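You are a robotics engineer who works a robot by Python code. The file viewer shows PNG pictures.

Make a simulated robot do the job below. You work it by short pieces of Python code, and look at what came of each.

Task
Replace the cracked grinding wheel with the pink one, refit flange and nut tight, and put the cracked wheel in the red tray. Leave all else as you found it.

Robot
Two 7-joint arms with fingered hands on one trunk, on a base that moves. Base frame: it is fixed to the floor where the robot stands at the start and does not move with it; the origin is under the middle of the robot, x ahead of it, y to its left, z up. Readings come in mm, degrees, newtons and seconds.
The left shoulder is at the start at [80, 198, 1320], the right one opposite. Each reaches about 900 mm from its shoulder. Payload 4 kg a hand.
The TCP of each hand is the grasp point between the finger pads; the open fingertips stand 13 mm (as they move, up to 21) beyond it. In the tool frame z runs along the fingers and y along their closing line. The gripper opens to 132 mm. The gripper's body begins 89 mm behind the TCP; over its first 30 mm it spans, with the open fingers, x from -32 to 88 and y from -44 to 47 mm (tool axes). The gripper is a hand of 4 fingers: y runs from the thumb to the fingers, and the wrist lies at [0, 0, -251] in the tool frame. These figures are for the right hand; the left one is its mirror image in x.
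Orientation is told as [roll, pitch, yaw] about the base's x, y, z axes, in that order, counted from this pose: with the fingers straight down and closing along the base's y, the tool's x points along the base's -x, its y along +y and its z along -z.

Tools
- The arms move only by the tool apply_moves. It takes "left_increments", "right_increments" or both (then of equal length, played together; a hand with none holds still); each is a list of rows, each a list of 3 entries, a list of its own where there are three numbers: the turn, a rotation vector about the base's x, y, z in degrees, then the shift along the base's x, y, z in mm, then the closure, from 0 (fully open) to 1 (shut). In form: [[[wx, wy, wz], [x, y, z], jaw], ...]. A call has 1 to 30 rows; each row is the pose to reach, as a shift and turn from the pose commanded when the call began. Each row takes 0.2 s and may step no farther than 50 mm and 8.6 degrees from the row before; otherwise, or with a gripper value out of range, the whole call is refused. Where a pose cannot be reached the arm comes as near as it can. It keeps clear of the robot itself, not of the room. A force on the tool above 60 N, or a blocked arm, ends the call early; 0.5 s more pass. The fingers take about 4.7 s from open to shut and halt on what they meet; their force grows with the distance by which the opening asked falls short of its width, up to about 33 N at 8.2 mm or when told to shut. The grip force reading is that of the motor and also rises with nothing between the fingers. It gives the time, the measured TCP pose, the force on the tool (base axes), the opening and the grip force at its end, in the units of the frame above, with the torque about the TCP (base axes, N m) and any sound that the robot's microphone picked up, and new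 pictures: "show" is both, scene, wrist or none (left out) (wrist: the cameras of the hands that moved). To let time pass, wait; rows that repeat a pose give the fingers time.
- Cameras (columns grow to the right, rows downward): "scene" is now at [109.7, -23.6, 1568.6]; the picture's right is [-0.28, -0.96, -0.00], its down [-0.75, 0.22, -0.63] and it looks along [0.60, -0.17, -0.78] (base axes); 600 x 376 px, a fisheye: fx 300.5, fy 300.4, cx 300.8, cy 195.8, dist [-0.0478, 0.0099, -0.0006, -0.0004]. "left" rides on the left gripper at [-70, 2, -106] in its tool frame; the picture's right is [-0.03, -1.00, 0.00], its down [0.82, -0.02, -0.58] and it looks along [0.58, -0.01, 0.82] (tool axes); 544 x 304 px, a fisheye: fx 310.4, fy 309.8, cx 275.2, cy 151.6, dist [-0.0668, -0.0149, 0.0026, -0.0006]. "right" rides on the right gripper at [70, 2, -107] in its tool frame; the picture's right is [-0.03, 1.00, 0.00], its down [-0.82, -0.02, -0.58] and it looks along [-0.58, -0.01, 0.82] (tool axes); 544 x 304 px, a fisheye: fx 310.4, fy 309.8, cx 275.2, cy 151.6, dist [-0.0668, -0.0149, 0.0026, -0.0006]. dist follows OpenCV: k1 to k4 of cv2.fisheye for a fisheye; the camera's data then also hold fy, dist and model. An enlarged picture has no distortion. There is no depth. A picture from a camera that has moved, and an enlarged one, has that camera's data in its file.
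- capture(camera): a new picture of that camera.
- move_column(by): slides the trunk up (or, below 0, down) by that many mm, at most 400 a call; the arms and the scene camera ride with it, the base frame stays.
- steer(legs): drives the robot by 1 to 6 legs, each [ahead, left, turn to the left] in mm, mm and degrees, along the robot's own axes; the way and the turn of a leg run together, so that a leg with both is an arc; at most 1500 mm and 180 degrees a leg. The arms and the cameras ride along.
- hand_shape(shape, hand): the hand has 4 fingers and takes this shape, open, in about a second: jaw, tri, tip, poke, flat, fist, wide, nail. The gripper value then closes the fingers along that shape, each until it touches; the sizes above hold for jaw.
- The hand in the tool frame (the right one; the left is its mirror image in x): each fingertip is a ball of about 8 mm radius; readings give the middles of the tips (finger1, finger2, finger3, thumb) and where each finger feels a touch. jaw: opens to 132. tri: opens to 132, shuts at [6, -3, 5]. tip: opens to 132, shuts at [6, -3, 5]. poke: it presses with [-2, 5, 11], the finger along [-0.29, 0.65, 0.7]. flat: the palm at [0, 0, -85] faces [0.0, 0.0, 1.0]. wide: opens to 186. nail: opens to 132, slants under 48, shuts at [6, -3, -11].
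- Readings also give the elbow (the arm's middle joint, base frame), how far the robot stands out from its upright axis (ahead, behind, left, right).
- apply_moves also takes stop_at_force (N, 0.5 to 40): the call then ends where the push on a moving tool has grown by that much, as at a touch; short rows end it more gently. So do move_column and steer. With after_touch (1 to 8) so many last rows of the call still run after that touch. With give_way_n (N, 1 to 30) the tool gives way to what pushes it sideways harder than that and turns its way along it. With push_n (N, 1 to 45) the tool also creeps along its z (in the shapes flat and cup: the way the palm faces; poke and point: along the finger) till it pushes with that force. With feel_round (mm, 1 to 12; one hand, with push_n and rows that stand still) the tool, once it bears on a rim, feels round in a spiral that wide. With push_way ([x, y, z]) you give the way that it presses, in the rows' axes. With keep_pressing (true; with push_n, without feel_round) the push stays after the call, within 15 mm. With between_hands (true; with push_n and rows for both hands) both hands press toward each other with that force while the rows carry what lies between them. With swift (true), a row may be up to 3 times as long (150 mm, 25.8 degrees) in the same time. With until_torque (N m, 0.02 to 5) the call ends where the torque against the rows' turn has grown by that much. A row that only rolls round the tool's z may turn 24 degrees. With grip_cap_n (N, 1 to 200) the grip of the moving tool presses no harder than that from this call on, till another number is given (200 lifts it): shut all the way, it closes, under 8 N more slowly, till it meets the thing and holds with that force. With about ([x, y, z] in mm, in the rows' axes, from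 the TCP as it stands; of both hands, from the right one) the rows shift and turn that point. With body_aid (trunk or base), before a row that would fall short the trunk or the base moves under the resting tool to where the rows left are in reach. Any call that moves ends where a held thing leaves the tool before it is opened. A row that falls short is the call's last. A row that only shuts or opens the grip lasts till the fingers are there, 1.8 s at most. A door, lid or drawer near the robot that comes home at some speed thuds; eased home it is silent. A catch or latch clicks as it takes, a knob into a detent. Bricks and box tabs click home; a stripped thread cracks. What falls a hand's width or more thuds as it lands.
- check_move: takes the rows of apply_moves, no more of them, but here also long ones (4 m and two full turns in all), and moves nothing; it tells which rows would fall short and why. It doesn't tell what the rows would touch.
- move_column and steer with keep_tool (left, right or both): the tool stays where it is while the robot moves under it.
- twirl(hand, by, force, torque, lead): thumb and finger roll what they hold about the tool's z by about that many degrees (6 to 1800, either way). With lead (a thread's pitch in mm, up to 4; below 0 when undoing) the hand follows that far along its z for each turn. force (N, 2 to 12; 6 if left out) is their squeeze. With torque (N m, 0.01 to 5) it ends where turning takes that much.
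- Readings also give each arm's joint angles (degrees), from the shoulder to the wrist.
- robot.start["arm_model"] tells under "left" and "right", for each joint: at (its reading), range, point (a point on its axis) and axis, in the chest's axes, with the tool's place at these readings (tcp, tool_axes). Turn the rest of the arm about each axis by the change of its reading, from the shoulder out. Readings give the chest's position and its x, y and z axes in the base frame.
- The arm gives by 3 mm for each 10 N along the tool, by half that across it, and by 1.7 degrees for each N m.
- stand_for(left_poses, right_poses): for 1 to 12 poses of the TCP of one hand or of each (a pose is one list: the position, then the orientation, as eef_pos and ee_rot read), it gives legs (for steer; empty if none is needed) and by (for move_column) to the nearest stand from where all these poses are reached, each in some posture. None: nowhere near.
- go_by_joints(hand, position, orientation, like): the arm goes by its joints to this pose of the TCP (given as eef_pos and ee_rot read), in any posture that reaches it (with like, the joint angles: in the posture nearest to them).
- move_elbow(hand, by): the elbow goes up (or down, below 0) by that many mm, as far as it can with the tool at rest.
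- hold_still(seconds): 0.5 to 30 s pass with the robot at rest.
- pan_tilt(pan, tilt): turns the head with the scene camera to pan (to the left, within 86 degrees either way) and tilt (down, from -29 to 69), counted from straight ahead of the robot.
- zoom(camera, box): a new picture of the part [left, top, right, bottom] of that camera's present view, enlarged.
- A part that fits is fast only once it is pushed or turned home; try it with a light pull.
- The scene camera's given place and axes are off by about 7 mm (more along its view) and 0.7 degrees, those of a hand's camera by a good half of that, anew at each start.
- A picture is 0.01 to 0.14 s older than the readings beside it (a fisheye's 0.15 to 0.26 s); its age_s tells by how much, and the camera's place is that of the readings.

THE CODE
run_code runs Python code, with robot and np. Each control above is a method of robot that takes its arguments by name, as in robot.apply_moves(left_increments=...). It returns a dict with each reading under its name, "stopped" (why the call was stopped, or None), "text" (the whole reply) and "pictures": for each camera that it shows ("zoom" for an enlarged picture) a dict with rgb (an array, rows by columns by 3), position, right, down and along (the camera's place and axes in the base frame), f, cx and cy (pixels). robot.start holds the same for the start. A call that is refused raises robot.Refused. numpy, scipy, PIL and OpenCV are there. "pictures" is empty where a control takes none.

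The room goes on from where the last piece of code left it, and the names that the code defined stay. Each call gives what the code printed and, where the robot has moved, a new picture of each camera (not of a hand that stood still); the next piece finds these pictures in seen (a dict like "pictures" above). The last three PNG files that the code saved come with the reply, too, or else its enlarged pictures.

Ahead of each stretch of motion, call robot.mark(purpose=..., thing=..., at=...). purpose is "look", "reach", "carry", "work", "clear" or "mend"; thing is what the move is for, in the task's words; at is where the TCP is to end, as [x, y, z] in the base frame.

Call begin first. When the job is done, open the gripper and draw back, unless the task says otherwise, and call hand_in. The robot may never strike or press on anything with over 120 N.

Request:
begin()

```text
The code runs in /workdir/runs/start0.
time_s: 0.0
left_eef_pos: [387.6, 23.3, 985.6]
left_ee_rot: [0.0, 0.0, 0.0]
left_ft_force: [0.3, -1.0, 0.1]
left_moment: [0.03, -0.02, 0.03]
left_opening: 131.8
left_grasp_force: 0.1
left_shape: jaw
left_fingertips: [[-18.2, 73.4, 4.9], [19.1, 74.0, 4.9], [17.3, -73.8, 4.7], [-17.6, -73.6, 5.3]]
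left_joint angles: [-29.6, -34.9, 93.6, 59.2, 106.3, 163.3, -134.1]
left_elbow: [137.9, 165.9, 1127.8]
right_eef_pos: [379.9, -344.7, 984.0]
right_ee_rot: [0.0, -0.1, 0.0]
right_ft_force: [0.3, 1.2, -0.4]
right_moment: [0.0, 0.0, 0.02]
right_opening: 131.7
right_grasp_force: 0.1
right_shape: jaw
right_fingertips: [[17.9, 73.5, 5.3], [-18.6, 73.8, 5.8], [-17.1, -74.7, 5.0], [17.7, -73.7, 5.3]]
right_joint angles: [26.4, -41.1, 95.1, 64.2, 105.8, 163.9, -10.6]
right_elbow: [121.2, -216.3, 1124.7]
trunk travel left (down, up): [-729.0, 111.0]
robot x, y, heading: [-0.2, 0.2, -0.2]
stands out: [483.0, 275.0, 322.0, 429.0]
chest position: [1.9, -1.7, 1319.1]
chest axes: [[1.0, 0.0, -0.0012], [0.0, 1.0, 0.0006], [0.0012, -0.0006, 1.0]]
head pan, tilt: [-16.3, 51.2]
at 0 s; pictures: scene, right, left
```

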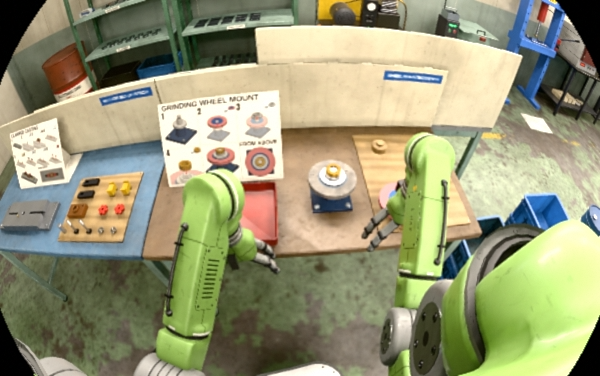

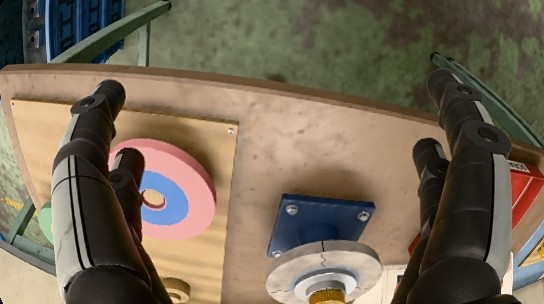

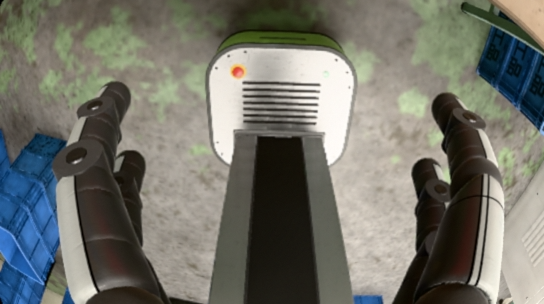

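```python
from PIL import Image
import json
def save(p,name,s=1):
    im=Image.fromarray(p['rgb'])
    if s!=1: im=im.resize((int(im.width*s),int(im.height*s)),Image.LANCZOS)
    im.save(name)
Z={}
for n,b in [('card',[150,85,290,195]),('mount',[295,150,370,220]),('board',[345,125,485,245])]:
    r=robot.zoom(camera='scene',box=b)
    p=r['pictures']['zoom']; Z[n]=p
    print(n,p['rgb'].shape,{k:v for k,v in p.items() if k!='rgb'})
    save(p,n+'.png')
print(robot.start.keys())
print(robot.start['arm_model'])
for k,p in robot.start['pictures'].items(): print(k,{a:v for a,v in p.items() if a!='rgb'})
```

```text
card (600, 600, 3) {'position': array([ 109.7,  -23.6, 1568.6]), 'right': array([-2.798e-01, -9.600e-01, -2.000e-04]), 'down': array([-0.7492,  0.2186, -0.6252]), 'along': array([ 0.6003, -0.1748, -0.7805]), 'f': 1078.4, 'cx': 638.7, 'cy': 536.2, 'age_s': 0.241}
mount (600, 600, 3) {'position': array([ 109.7,  -23.6, 1568.6]), 'right': array([-2.798e-01, -9.600e-01, -2.000e-04]), 'down': array([-0.7492,  0.2186, -0.6252]), 'along': array([ 0.6003, -0.1748, -0.7805]), 'f': 2238.3, 'cx': 55.8, 'cy': 383.5, 'age_s': 0.241}
board (600, 600, 3) {'position': array([ 109.7,  -23.6, 1568.6]), 'right': array([-2.798e-01, -9.600e-01, -2.000e-04]), 'down': array([-0.7492,  0.2186, -0.6252]), 'along': array([ 0.6003, -0.1748, -0.7805]), 'f': 1015.1, 'cx': -150.6, 'cy': 345.3, 'age_s': 0.241}
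dict_keys(['stopped', 'text', 'time_s', 'left_eef_pos', 'left_ee_rot', 'left_ft_force', 'left_moment', 'left_opening', 'left_grasp_force', 'left_shape', 'left_fingertips', 'left_joint angles', 'left_elbow', 'right_eef_pos', 'right_ee_rot', 'right_ft_force', 'right_moment', 'right_opening', 'right_grasp_force', 'right_shape', 'right_fingertips', 'right_joint angles', 'right_elbow', 'trunk travel left (down, up)', 'robot x, y, heading', 'stands out', 'chest position', 'chest axes', 'head pan, tilt', 'pictures', 'arm_model'])
{'left': {'at': [-29.61, -34.86, 93.57, 59.24, 106.31, 163.34, -134.08], 'range': [[-107.0, 107.0], [-66.0, 124.0], [-26.0, 95.0], [2.0, 147.0], [-164.0, 164.0], [-164.0, 164.0], [-172.0, 172.0]], 'point': [[78.2, 198.4, 100.2], [78.4, 198.3, 0.1], [-4.9, 245.7, -137.8], [136.2, 165.5, -194.0], [225.8, 114.6, -180.0], [385.1, 24.1, -82.5], [385.2, 24.0, -152.5]], 'axis': [[-0.0012, 0.0006, 1.0], [-0.494, -0.8695, -0.0001], [-0.494, -0.8695, -0.0001], [-0.494, -0.8695, -0.0001], [-0.7675, 0.4361, -0.4699], [-0.6033, 0.6224, 0.4986], [-0.0017, 0.0008, 1.0]], 'slides': [False, False, False, False, False, False, False], 'tcp': [385.5, 23.9, -333.8], 'tool_axes': [[-1.0, -0.0001, -0.0017], [-0.0001, 1.0, -0.0008], [0.0017, -0.0008, -1.0]]}, 'right': {'at': [26.41, -41.14, 95.15, 64.19, 105.83, 163.87, -10.58], 'range': [[-107.0, 107.0], [-66.0, 124.0], [-26.0, 95.0], [2.0, 147.0], [-164.0, 164.0], [-164.0, 164.0], [-172.0, 172.0]], 'point': [[78.2, -196.7, 100.4], [78.4, -196.7, 0.4], [-20.4, -147.7, -126.3], [120.3, -217.5, -195.6], [212.6, -263.4, -181.1], [376.3, -344.7, -82.8], [376.5, -344.8, -152.8]], 'axis': [[0.0012, -0.0006, -1.0], [-0.4448, -0.8956, 0.0], [-0.4448, -0.8956, 0.0], [-0.4448, -0.8956, 0.0], [0.7888, -0.3918, 0.4736], [0.853, -0.1598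, -0.4969], [0.0036, -0.0015, -1.0]], 'slides': [False, False, False, False, False, False, False], 'tcp': [377.2, -345.1, -334.2], 'tool_axes': [[-1.0, 0.0001, -0.0036], [0.0001, 1.0, -0.0015], [0.0036, -0.0015, -1.0]]}}
scene {'position': array([ 109.7,  -23.6, 1568.6]), 'right': array([-2.798e-01, -9.600e-01, -2.000e-04]), 'down': array([-0.7492,  0.2186, -0.6252]), 'along': array([ 0.6003, -0.1748, -0.7805]), 'f': 300.5, 'cx': 300.8, 'cy': 195.8, 'fy': 300.4, 'dist': array([-0.0478,  0.0099, -0.0006, -0.0004]), 'model': 'fisheye', 'age_s': 0.241}
right {'position': array([ 310.3, -343.9, 1092.2]), 'right': array([0.0257, 0.9997, 0.    ]), 'down': array([ 0.8149, -0.021 ,  0.5792]), 'along': array([ 0.579 , -0.0149, -0.8152]), 'f': 310.4, 'cx': 275.2, 'cy': 151.6, 'fy': 309.8, 'dist': array([-0.0668, -0.0149,  0.0026, -0.0006]), 'model': 'fisheye', 'age_s': 0.224}
left {'position': array([ 456.8,   25. , 1091.3]), 'right': array([ 0.025 , -0.9997, -0.0015]), 'down': array([-0.8166, -0.0214,  0.5768]), 'along': array([-0.5766, -0.0132, -0.8169]), 'f': 310.4, 'cx': 275.2, 'cy': 151.6, 'fy': 309.8, 'dist': array([-0.0668, -0.0149,  0.0026, -0.0006]), 'model': 'fisheye', 'age_s': 0.173}
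at 0 s; pictures: card.png, mount.png, board.png
```

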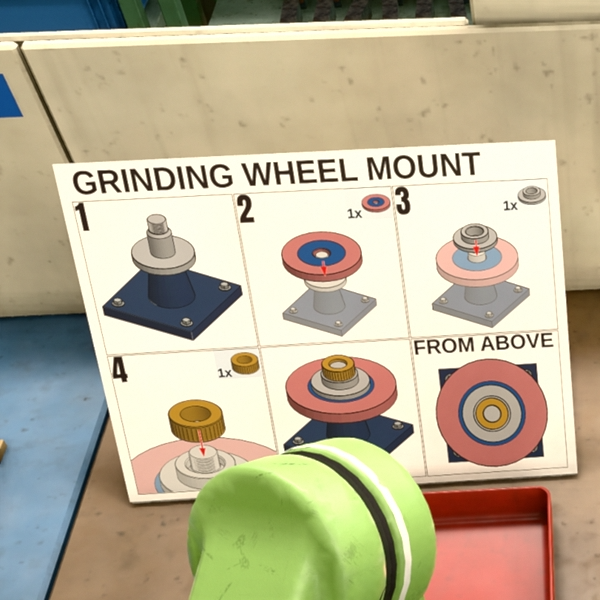

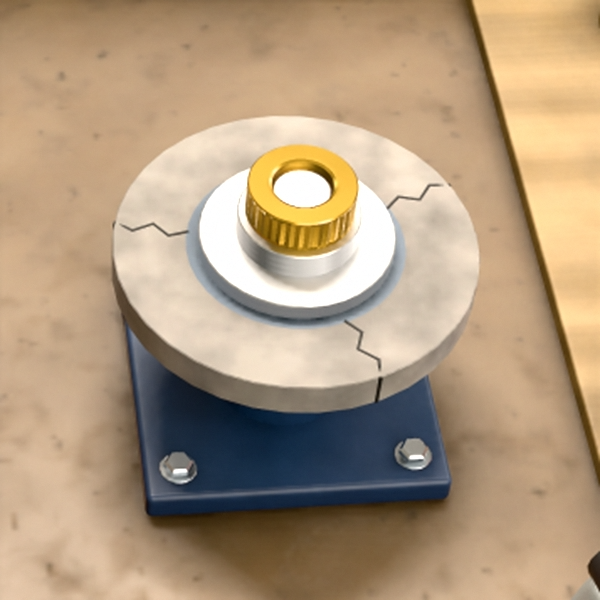

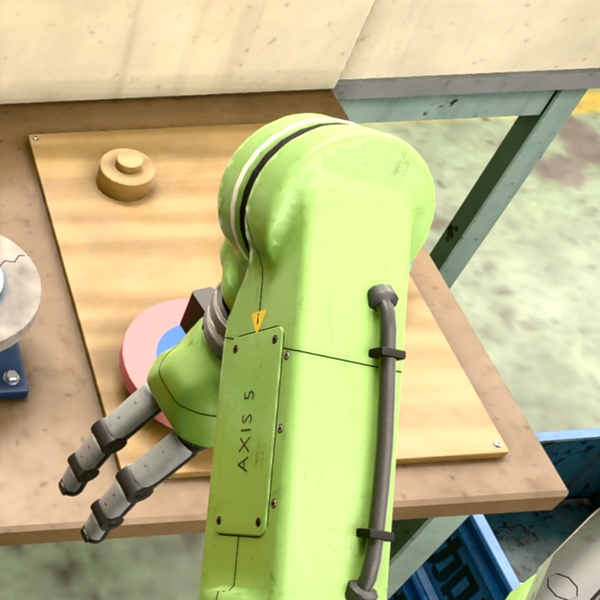

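```python
for n,b in [('r_mount',[255,175,395,304]),('r_pink',[90,120,230,260]),('r_board',[0,70,260,304])]:
    r=robot.zoom(camera='right',box=b)
    p=r['pictures']['zoom']; Z[n]=p
    print(n,p['rgb'].shape,{k:v for k,v in p.items() if k!='rgb'})
    save(p,n+'.png')
```

```text
r_mount (544, 544, 3) {'position': array([ 310.3, -343.9, 1092.2]), 'right': array([0.0257, 0.9997, 0.    ]), 'down': array([ 0.8149, -0.021 ,  0.5792]), 'along': array([ 0.579 , -0.0149, -0.8152]), 'f': 1013.8, 'cx': 73.3, 'cy': -66.4, 'age_s': 0.224}
r_pink (544, 544, 3) {'position': array([ 310.3, -343.9, 1092.2]), 'right': array([0.0257, 0.9997, 0.    ]), 'down': array([ 0.8149, -0.021 ,  0.5792]), 'along': array([ 0.579 , -0.0149, -0.8152]), 'f': 894.4, 'cx': 675.6, 'cy': 127.9, 'age_s': 0.224}
r_board (544, 544, 3) {'position': array([ 310.3, -343.9, 1092.2]), 'right': array([0.0257, 0.9997, 0.    ]), 'down': array([ 0.8149, -0.021 ,  0.5792]), 'along': array([ 0.579 , -0.0149, -0.8152]), 'f': 209.7, 'cx': 449.5, 'cy': 94.1, 'age_s': 0.224}
at 0 s; pictures: r_mount.png, r_pink.png, r_board.png
```

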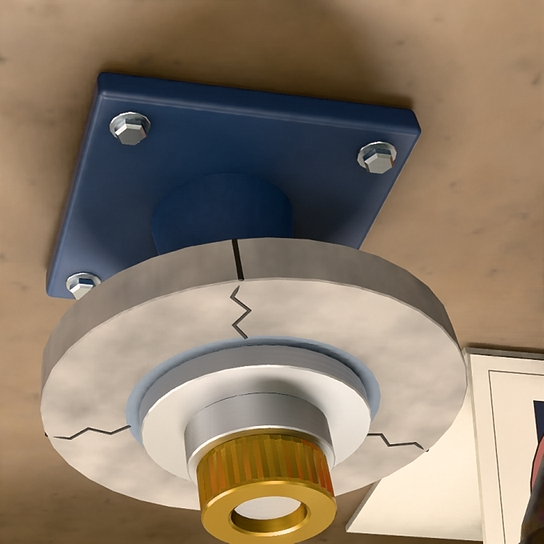

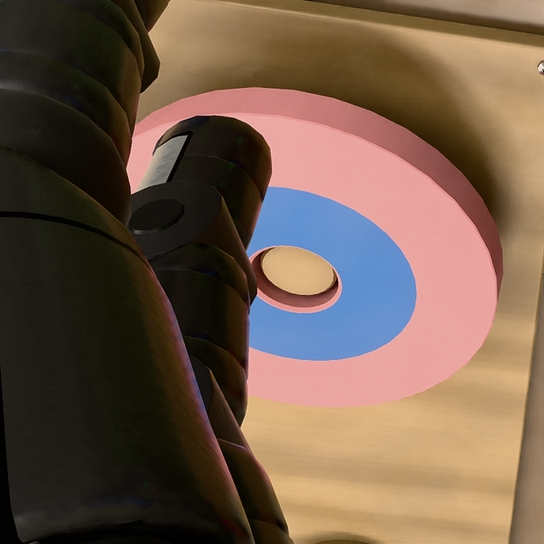

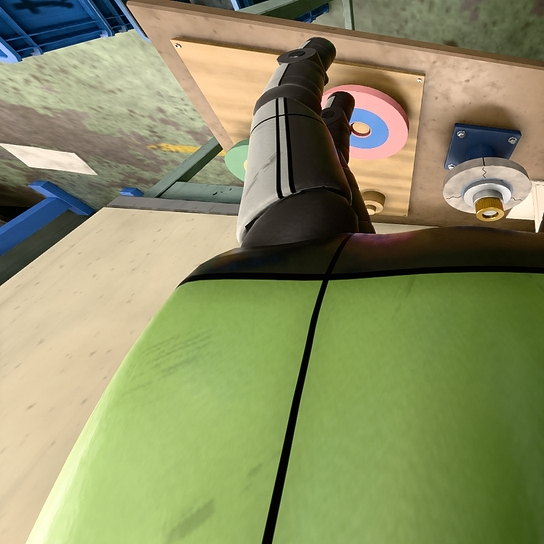

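```python
for n,b in [('card1',[158,105,208,155]),('card2',[200,100,282,182]),('tray',[215,170,295,255])]:
    r=robot.zoom(camera='scene',box=b)
    p=r['pictures']['zoom']; Z[n]=p
    print(n,p['rgb'].shape,{k:v for k,v in p.items() if k!='rgb'})
    save(p,n+'.png')
```

```text
card1 (600, 600, 3) {'position': array([ 109.7,  -23.6, 1568.6]), 'right': array([-2.798e-01, -9.600e-01, -2.000e-04]), 'down': array([-0.7492,  0.2186, -0.6252]), 'along': array([ 0.6003, -0.1748, -0.7805]), 'f': 2238.3, 'cx': 1268.9, 'cy': 844.9, 'age_s': 0.241}
card2 (600, 600, 3) {'position': array([ 109.7,  -23.6, 1568.6]), 'right': array([-2.798e-01, -9.600e-01, -2.000e-04]), 'down': array([-0.7492,  0.2186, -0.6252]), 'along': array([ 0.6003, -0.1748, -0.7805]), 'f': 1978.9, 'cx': 723.7, 'cy': 689.4, 'age_s': 0.241}
tray (600, 600, 3) {'position': array([ 109.7,  -23.6, 1568.6]), 'right': array([-2.798e-01, -9.600e-01, -2.000e-04]), 'down': array([-0.7492,  0.2186, -0.6252]), 'along': array([ 0.6003, -0.1748, -0.7805]), 'f': 2030.2, 'cx': 623.6, 'cy': 180.0, 'age_s': 0.241}
at 0 s; pictures: card1.png, card2.png, tray.png
```

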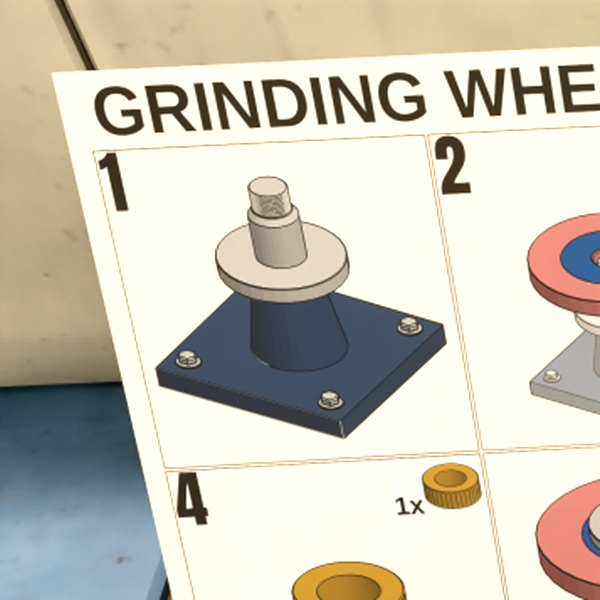

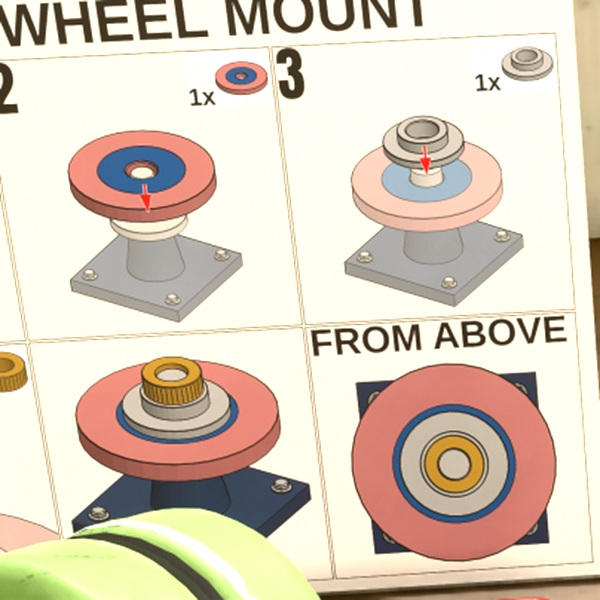

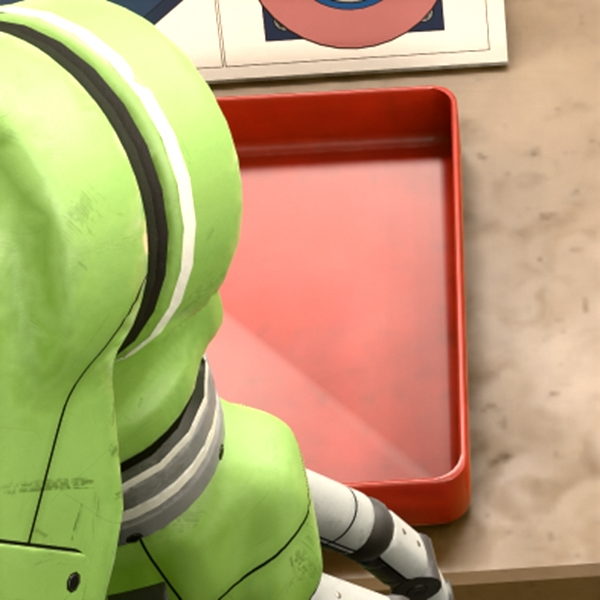

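```python
import cv2
from scipy.spatial.transform import Rotation as Rot
from scipy.optimize import least_squares
np.set_printoptions(precision=2,suppress=True)
def ray(p,uv):
    u,v=uv
    if p.get('model')=='fisheye':
        K=np.array([[p['f'],0,p['cx']],[0,p['fy'],p['cy']],[0,0,1]])
        x,y=cv2.fisheye.undistortPoints(np.array([[[u,v]]],float),K,np.array(p['dist'],float))[0,0]
    else:
        x=(u-p['cx'])/p['f']; y=(v-p['cy'])/p['f']
    d=x*np.array(p['right'])+y*np.array(p['down'])+np.array(p['along'])
    return np.array(p['position'],float),d/np.linalg.norm(d)
def proj(p,X):
    X=np.atleast_2d(X)-np.array(p['position'])
    c=np.stack([X@p['right'],X@p['down'],X@p['along']],1)
    if p.get('model')=='fisheye':
        r=np.hypot(c[:,0],c[:,1]); th=np.arctan2(r,c[:,2]); k=p['dist']
        td=th*(1+k[0]*th**2+k[1]*th**4+k[2]*th**6+k[3]*th**8)
        return np.stack([p['cx']+p['f']*td*c[:,0]/r,p['cy']+p['fy']*td*c[:,1]/r],1)
    return np.stack([p['cx']+p['f']*c[:,0]/c[:,2],p['cy']+p['f']*c[:,1]/c[:,2]],1)
def tri(*obs):
    A=np.zeros((3,3));b=np.zeros(3);R=[]
    for p,uv in obs:
        o,d=ray(p,uv);M=np.eye(3)-np.outer(d,d);A+=M;b+=M@o;R.append((o,M))
    X=np.linalg.solve(A,b)
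    return X,[round(float(np.linalg.norm(M@(X-o))),1) for o,M in R]
def onz(p,uv,z):
    o,d=ray(p,uv); return o+d*(z-o[2])/d[2]
a,b=Z['mount'],Z['r_mount']
for n,u,v in [('nut top',(302.5,183),(268,514)),('bolt L',(178,461),(378,160)),('bolt R',(413,449),(130,132)),('crack top',(381,375),(241,279)),('crack bot',(378,402),(235,239)),('crackL in',(188,233),(368,434)),('crackR in',(390,207),(130,427)),('crackF in',(346,321),(246,338)),('base corner L top',(146,499),(420,127)),('base corner R top',(450,484),(98,91))]:
    print(n,tri((a,u),(b,v)))
print('board screw', tri((Z['board'],(497,444)),(Z['r_board'],(178,44))))
print('peg', tri((Z['board'],(128,159)),(robot.start['pictures']['right'],(174,297))))
save(robot.start['pictures']['right'],'r0.png',2);save(robot.start['pictures']['scene'],'s0.png',2)
```

```text
nut top (array([ 672.19, -288.13,  926.8 ]), [1.5, 1.5])
bolt L (array([ 633.91, -228.81,  809.1 ]), [4.7, 4.7])
bolt R (array([ 618.74, -329.94,  802.73]), [2.6, 2.6])
crack top (array([ 599.75, -297.43,  887.09]), [2.6, 2.6])
crack bot (array([ 598.1 , -297.46,  872.24]), [2.5, 2.5])
crackL in (array([ 685.23, -245.7 ,  894.42]), [3.3, 3.3])
crackR in (array([ 680.88, -333.13,  890.98]), [1.3, 1.3])
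crackF in (array([ 628.42, -293.74,  889.46]), [1.9, 1.9])
base corner L top (array([ 623.  , -211.58,  802.17]), [5.1, 5.1])
base corner R top (array([ 603.64, -342.34,  793.43]), [2.0, 2.0])
board screw (array([ 401.89, -672.03,  854.24]), [3.8, 3.8])
peg (array([ 845.38, -556.85,  827.99]), [0.9, 0.9])
at 0 s; pictures: r0.png, s0.png
```

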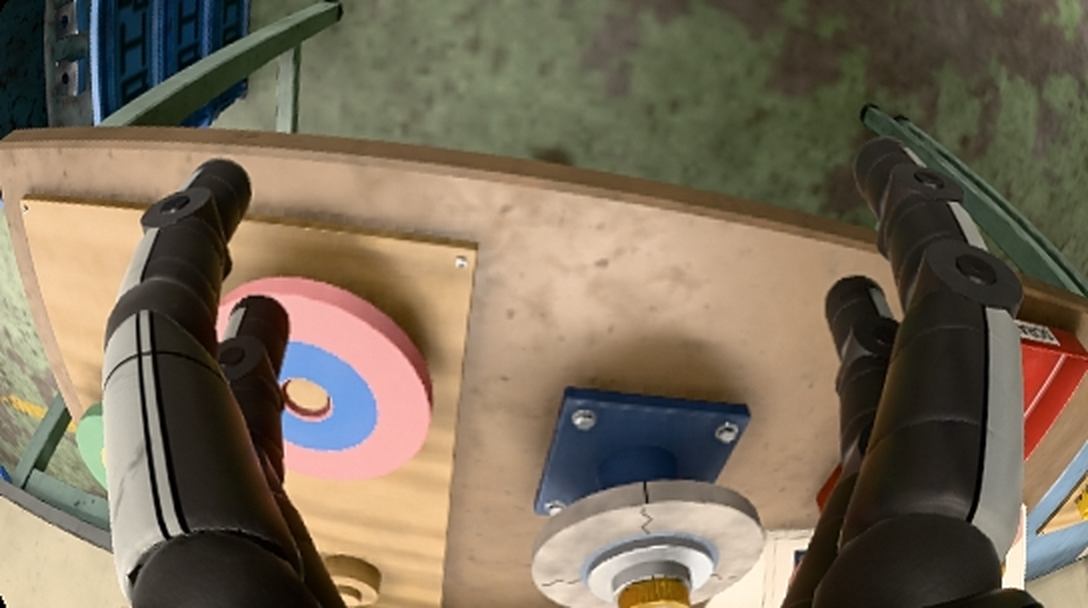

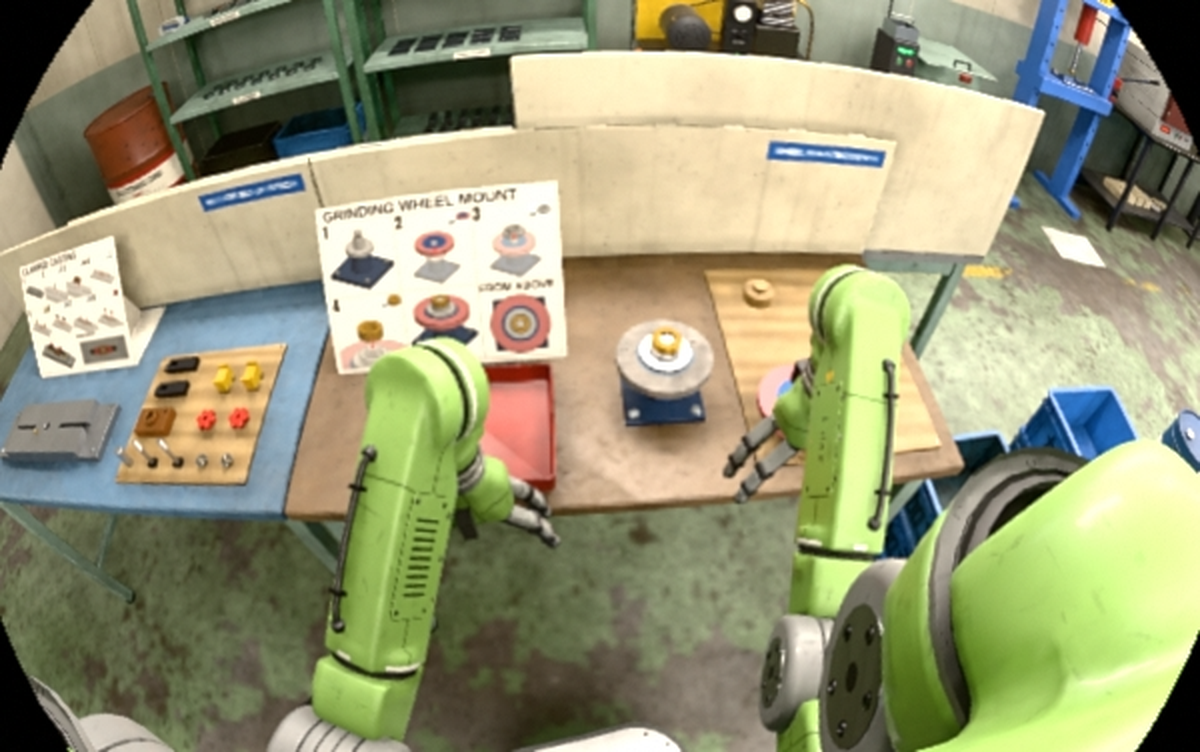

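```python
S0=robot.start['pictures']['scene'];R0=robot.start['pictures']['right']
print('board near-left corner',tri((Z['board'],(121,476)),(R0,(239,122))))
print('board screw',tri((Z['board'],(497,444)),(R0,(13,104))))
for zt in (780,790,800):
    print('zt',zt)
    for n,p,uv,dz in [('edge1',S0,(280,255),0),('edge2',S0,(350,251),0),('corner',Z['board'],(568,495),0),('cornerR',R0,(5,68),0),('edgeR',R0,(300,91),0),('tray far R',Z['tray'],(455,90),40),('tray near R',Z['tray'],(466,480),40),('tray near R bottom',Z['tray'],(468,520),0),('card bottom R',Z['tray'],(508,66),0),('card bottom L',Z['card'],(130,503),0),('peg',Z['board'],(128,159),40),('pink ctr',Z['r_pink'],(295,279),45),('pink edge',Z['r_pink'],(497,290),45),('pink edge S',Z['board'],(122,352),45),('green',R0,(42,222),45)]:
        print(n,onz(p,uv,zt+dz))
```

```text
board near-left corner (array([ 498.7 , -393.17,  774.36]), [6.1, 6.1])
board screw (array([ 403.45, -674.58,  851.76]), [3.3, 3.3])
zt 780
edge1 [518.76 -78.81 780.  ]
edge2 [ 471.85 -282.26  780.  ]
corner [ 373.28 -766.41  780.  ]
cornerR [ 361.33 -766.    780.  ]
edgeR [ 450.79 -320.21  780.  ]
tray far R [ 762.81 -127.79  820.  ]
tray near R [548.22 -81.9  820.  ]
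tray near R bottom [551.82 -81.16 780.  ]
card bottom R [ 806.17 -163.69  780.  ]
card bottom L [892.28 257.5  780.  ]
peg [ 852.9  -561.48  820.  ]
pink ctr [ 573.17 -509.23  825.  ]
pink edge [ 581.76 -426.04  825.  ]
pink edge S [ 602.68 -432.19  825.  ]
green [ 652.1  -793.22  825.  ]
zt 790
edge1 [513.57 -78.11 790.  ]
edge2 [ 467.26 -278.98  790.  ]
corner [ 369.94 -756.99  790.  ]
cornerR [ 359.69 -752.48  790.  ]
edgeR [ 446.29 -320.97  790.  ]
tray far R [ 754.09 -126.39  830.  ]
tray near R [542.36 -81.12 830.  ]
tray near R bottom [546.22 -80.43 790.  ]
card bottom R [ 797.34 -161.91  790.  ]
card bottom L [882.36 253.94 790.  ]
peg [ 842.97 -554.3   830.  ]
pink ctr [ 563.33 -503.04  835.  ]
pink edge [ 571.6  -422.97  835.  ]
pink edge S [ 596.05 -426.69  835.  ]
green [ 639.31 -776.41  835.  ]
zt 800
edge1 [508.38 -77.41 800.  ]
edge2 [ 462.67 -275.7   800.  ]
corner [ 366.6  -747.57  800.  ]
cornerR [ 358.06 -738.96  800.  ]
edgeR [ 441.79 -321.73  800.  ]
tray far R [ 745.36 -125.    840.  ]
tray near R [536.5  -80.34 840.  ]
tray near R bottom [540.61 -79.7  800.  ]
card bottom R [ 788.51 -160.14  800.  ]
card bottom L [872.44 250.37 800.  ]
peg [ 833.04 -547.11  840.  ]
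pink ctr [ 553.5  -496.85  845.  ]
pink edge [ 561.44 -419.89  845.  ]
pink edge S [ 589.42 -421.2   845.  ]
green [ 626.52 -759.59  845.  ]
at 0 s; pictures: none, as the robot has not moved
```

```python
print(onz(robot.start['pictures']['left'],(280,32),150),onz(robot.start['pictures']['left'],(280,44),330))
L=[[672,-288,915,0,0,0],[672,-288,990,0,0,0],[672,-288,915,0,0,150]]
Rr=[[672,-288,885,0,0,-12],[672,-288,980,0,0,-12],[575,-510,820,0,0,-12],[680,0,800,0,0,-12],[680,0,960,0,0,-12],[530,-300,800,0,0,-12]]
r=robot.stand_for(left_poses=L,right_poses=Rr);print(r['text'])
AM=robot.start['arm_model']
def fk(side,q):
    m=AM[side];T=np.eye(4);pts=[]
    for i in range(7):
        ax=np.array(m['axis'][i]);pt=np.array(m['point'][i])
        pts.append(T[:3,:3]@pt+T[:3,3])
        Rm=Rot.from_rotvec(ax/np.linalg.norm(ax)*np.radians(q[i]-m['at'][i])).as_matrix()
        A=np.eye(4);A[:3,:3]=Rm;A[:3,3]=pt-Rm@pt;T=T@A
    return T[:3,:3]@np.array(m['tcp'])+T[:3,3],T[:3,:3]@np.array(m['tool_axes']).T,np.array(pts)
R_down=np.diag([-1.,1,-1])
def Rtool(rpy): return Rot.from_euler('xyz',rpy,degrees=True).as_matrix()@R_down
def ik(side,pos,rpy,base,chestz=1319,q0=None):
    Rb=Rot.from_euler('z',base[2],degrees=True).as_matrix()
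    p=Rb.T@(np.array(pos)-[base[0],base[1],chestz]);Rt=Rb.T@Rtool(rpy)
    m=AM[side];lo,hi=np.array(m['range']).T
    q0=np.clip(m['at'] if q0 is None else q0,lo+.5,hi-.5)
    def f(q):
        a,b,_=fk(side,q);return np.r_[a-p,300*Rot.from_matrix(b@Rt.T).as_rotvec(),0.01*(q-q0)]
    s=least_squares(f,q0,bounds=(lo,hi));return s.x,round(float(np.linalg.norm(s.fun[:6])),1)
for base in [(215,-25,-12.5),(240,-40,-12.5)]:
    print(base)
    for P in L: print('L',P,ik('left',P[:3],P[3:],base))
    for P in Rr: print('R',P,ik('right',P[:3],P[3:],base))
```

```text
[242.19   6.37 150.  ] [250.98   8.97 330.  ]
legs: [[300.0, -75.0, 0.0], [0.0, 0.0, -15.0]]
by: 100.0
(215, -25, -12.5)
L [672, -288, 915, 0, 0, 0] (array([-39.99,  28.68,  36.98,  36.74, 134.03, 128.43, -83.5 ]), 0.0)
L [672, -288, 990, 0, 0, 0] (array([-39.99,  30.92,  42.32,  38.49, 121.45, 146.  , -96.08]), 0.0)
L [672, -288, 915, 0, 0, 150] (array([-39.99,  31.89,  26.34,  47.29, 130.48, 133.79,  62.94]), 0.0)
R [672, -288, 885, 0, 0, -12] (array([ -5.26,  -8.09,  56.78,  60.57, 125.5 , 140.78,  40.23]), 0.0)
R [672, -288, 980, 0, 0, -12] (array([ -5.24,  -9.67,  76.01,  51.68, 105.74, 164.  ,  20.46]), 0.0)
R [575, -510, 820, 0, 0, -12] (array([ 27.74,  -8.89,  54.73,  52.49, 137.99, 121.9 ,  19.76]), 0.0)
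R [680, 0, 800, 0, 0, -12] (array([-41.04,  11.6 ,  37.11,  44.3 , 142.55, 113.84,  93.03]), 0.0)
R [680, 0, 960, 0, 0, -12] (array([-41.02,  14.59,  43.77,  59.69, 105.77, 164.  ,  56.25]), 0.0)
R [530, -300, 800, 0, 0, -12] (array([  0.66, -40.05,  59.24,  78.85, 138.29, 121.44,  47.1 ]), 0.0)
(240, -40, -12.5)
L [672, -288, 915, 0, 0, 0] (array([-41.16,  19.84,  43.85,  41.79, 130.53, 133.72, -85.83]), 0.0)
L [672, -288, 990, 0, 0, 0] (array([ -41.15,   22.46,   49.44,   42.8 ,  115.52,  153.16, -100.84]), 0.0)
L [672, -288, 915, 0, 0, 150] (array([-41.15,  24.89,  29.03,  55.74, 124.86, 141.61,  58.49]), 0.0)
R [672, -288, 885, 0, 0, -12] (array([ -6.94, -14.5 ,  59.04,  66.06, 123.42, 143.52,  39.83]), 0.0)
R [672, -288, 980, 0, 0, -12] (array([ -6.92, -18.51,  82.71,  53.83, 105.74, 164.  ,  22.14]), 0.0)
R [575, -510, 820, 0, 0, -12] (array([ 28.41, -16.53,  58.35,  57.46, 137.11, 123.39,  18.21]), 0.0)
R [680, 0, 800, 0, 0, -12] (array([-44.07,   7.47,  39.54,  47.21, 141.61, 115.6 ,  95.11]), 0.0)
R [680, 0, 960, 0, 0, -12] (array([-44.04,   9.28,  50.23,  58.55, 105.77, 164.  ,  59.27]), 0.0)
R [530, -300, 800, 0, 0, -12] (array([ -1.29, -45.59,  58.81,  84.35, 138.71, 120.72,  49.48]), 0.0)
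at 0 s; pictures: scene
```

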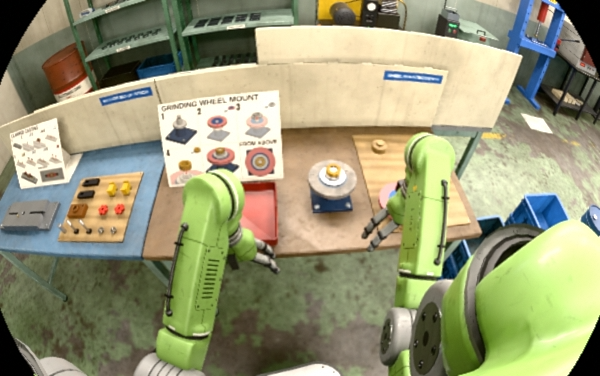

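```python
robot.mark(purpose='reach',thing='nut',at=[672,-288,925])
r=robot.move_column(by=80);print(r['stopped'])
r=robot.steer(legs=[[238,-15,-12.5]]);print(r['text'])
last=r
```

```text
None
time_s: 4.1
left_eef_pos: [617.2, -102.0, 1063.2]
left_ee_rot: [0.2, 0.2, -12.4]
left_ft_force: [0.1, -0.8, 0.2]
left_moment: [0.02, 0.01, -0.04]
left_opening: 131.8
left_grasp_force: 0.0
left_shape: jaw
left_fingertips: [[-18.2, 73.4, 4.9], [19.1, 74.0, 4.9], [17.3, -73.8, 4.7], [-17.6, -73.6, 5.3]]
left_joint angles: [-29.7, -35.1, 94.7, 58.3, 105.9, 163.8, -134.4]
left_elbow: [400.7, 91.2, 1206.6]
right_eef_pos: [528.5, -459.9, 1064.2]
right_ee_rot: [0.0, 0.2, -12.4]
right_ft_force: [0.1, -0.1, 1.7]
right_moment: [-0.01, -0.01, 0.02]
right_opening: 131.7
right_grasp_force: 0.1
right_shape: jaw
right_fingertips: [[17.9, 73.5, 5.3], [-18.6, 73.8, 5.8], [-17.1, -74.7, 5.0], [17.7, -73.7, 5.3]]
right_joint angles: [26.4, -41.5, 96.3, 63.4, 105.4, 164.3, -11.0]
right_elbow: [304.4, -276.9, 1202.3]
trunk travel left (down, up): [-806.0, 34.0]
robot x, y, heading: [231.7, -41.1, -12.5]
stands out: [484.0, 275.0, 322.0, 429.0]
chest position: [236.6, -42.6, 1396.3]
chest axes: [[0.9767, -0.2145, -0.0027], [0.2145, 0.9767, 0.0008], [0.0025, -0.0013, 1.0]]
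head pan, tilt: [-16.2, 51.2]
at 4 s; pictures: scene, right, left
```

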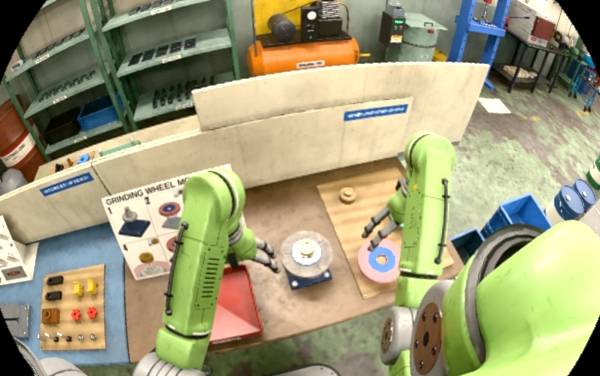

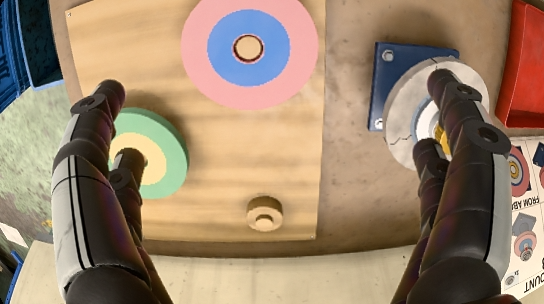

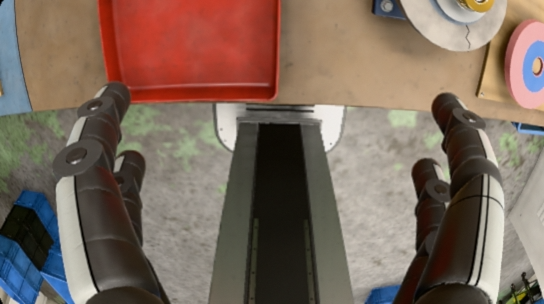

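```python
P1=dict(seen)
def zm(n,cam,b,s=1):
    p=robot.zoom(camera=cam,box=[int(x) for x in b])['pictures']['zoom'];Z[n]=p;save(p,n+'.png',s);return p
zm('s1_mount','scene',[272,224,342,294],1.5)
zm('r1_mount','right',[360,35,500,175],1.5)
zm('l1_mount','left',[370,0,520,70],1.5)
for n in ['s1_mount','r1_mount','l1_mount']: print(Z[n]['rgb'].shape,{k:v for k,v in Z[n].items() if k!='rgb'})
```

```text
(600, 600, 3) {'position': array([ 335.9,  -88. , 1645.5]), 'right': array([-0.48, -0.88,  0.  ]), 'down': array([-0.69,  0.37, -0.62]), 'along': array([ 0.55, -0.3 , -0.78]), 'f': 2238.3, 'cx': 250.9, 'cy': -190.3, 'age_s': 0.242}
(544, 544, 3) {'position': array([ 461.6, -443.1, 1170.9]), 'right': array([0.24, 0.97, 0.  ]), 'down': array([ 0.79, -0.2 ,  0.58]), 'along': array([ 0.56, -0.14, -0.82]), 'f': 714.9, 'cx': -202.2, 'cy': 430.4, 'age_s': 0.225}
(544, 544, 3) {'position': array([ 683.5, -116.5, 1169.8]), 'right': array([-0.19, -0.98, -0.  ]), 'down': array([-0.8 ,  0.15,  0.58]), 'along': array([-0.57,  0.11, -0.81]), 'f': 529.4, 'cx': -173.6, 'cy': 569.0, 'age_s': 0.174}
at 4 s; pictures: s1_mount.png, r1_mount.png, l1_mount.png
```

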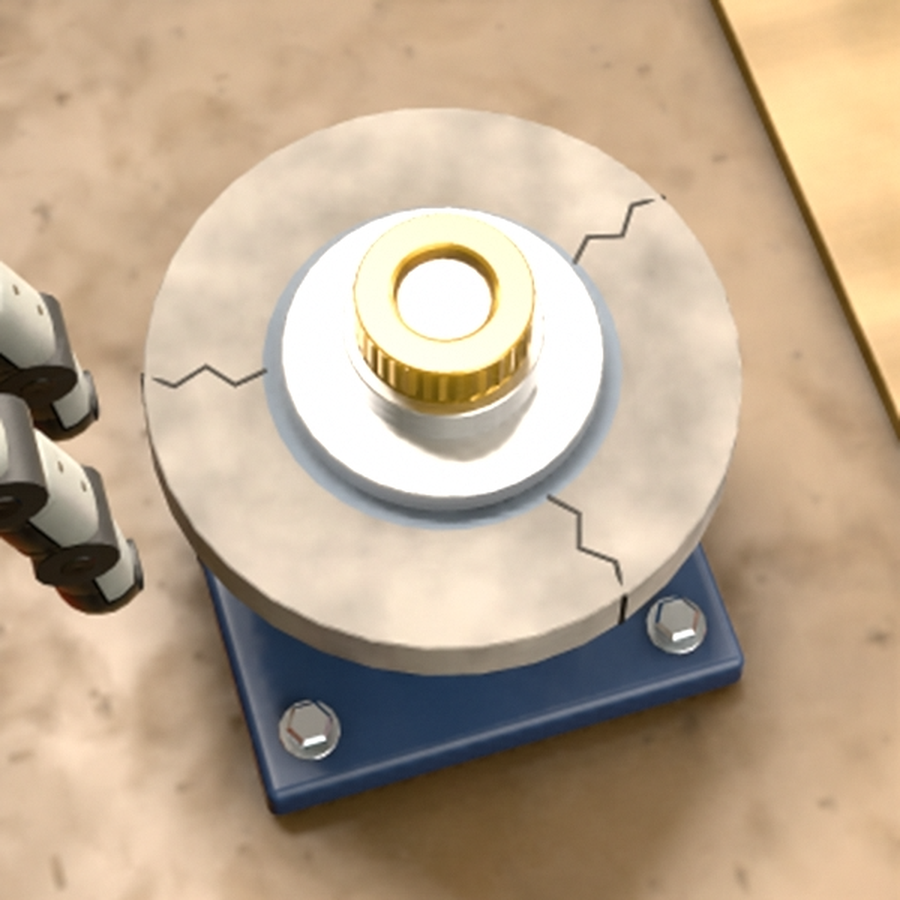

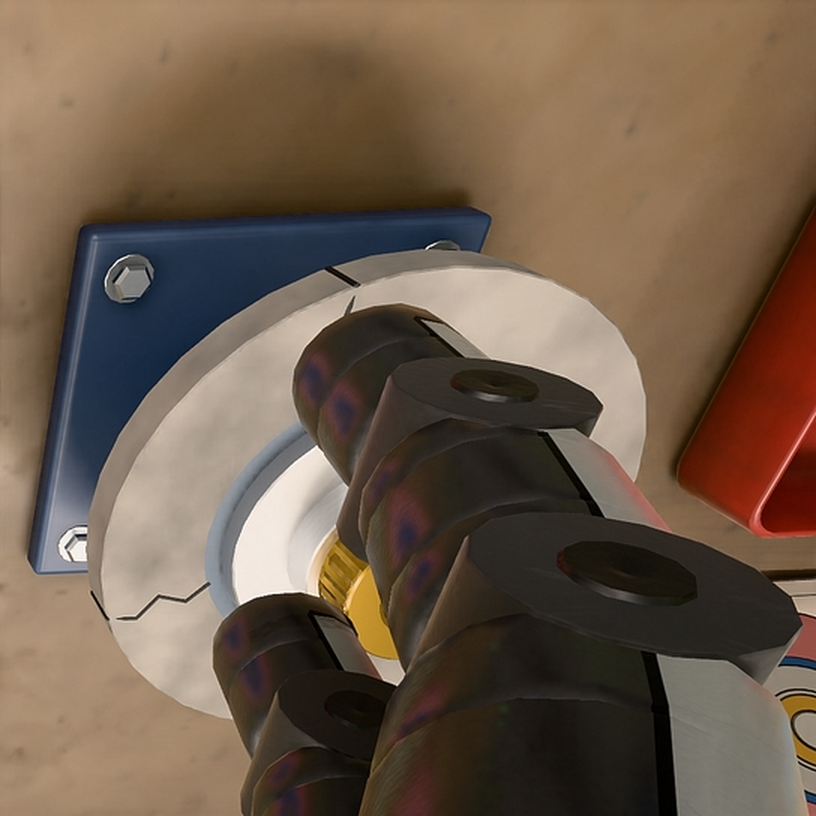

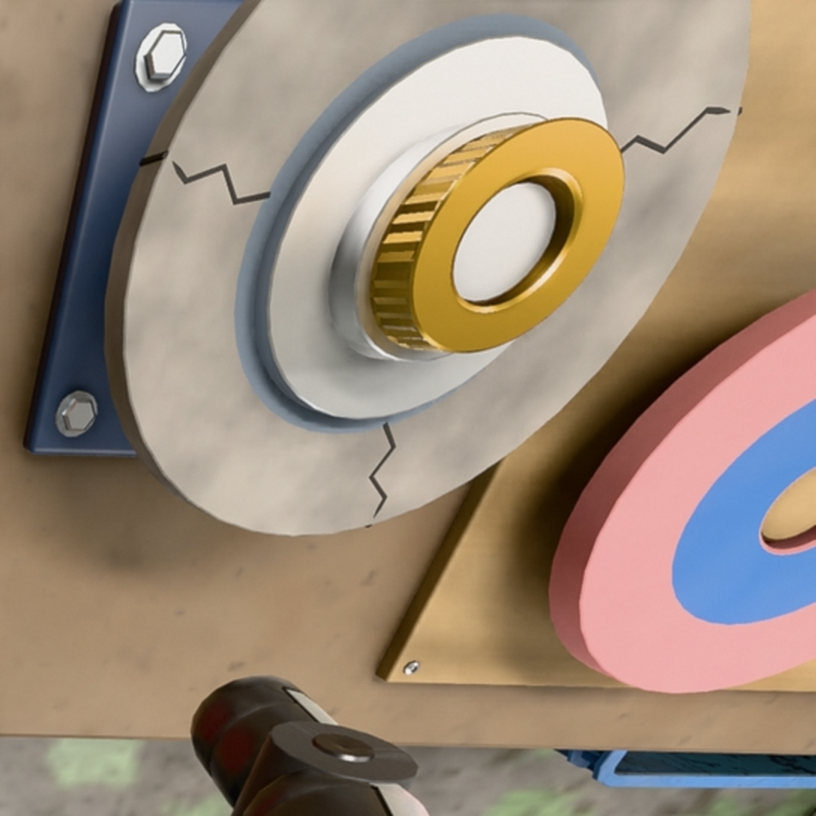

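```python
zm('s1_pink','scene',[345,228,417,300],1.5)
zm('r1_pink','right',[175,0,325,120],1.5)
zm('s1_tray','scene',[180,250,285,355],1.5)
```

```text
at 4 s; pictures: s1_pink.png, r1_pink.png, s1_tray.png
```

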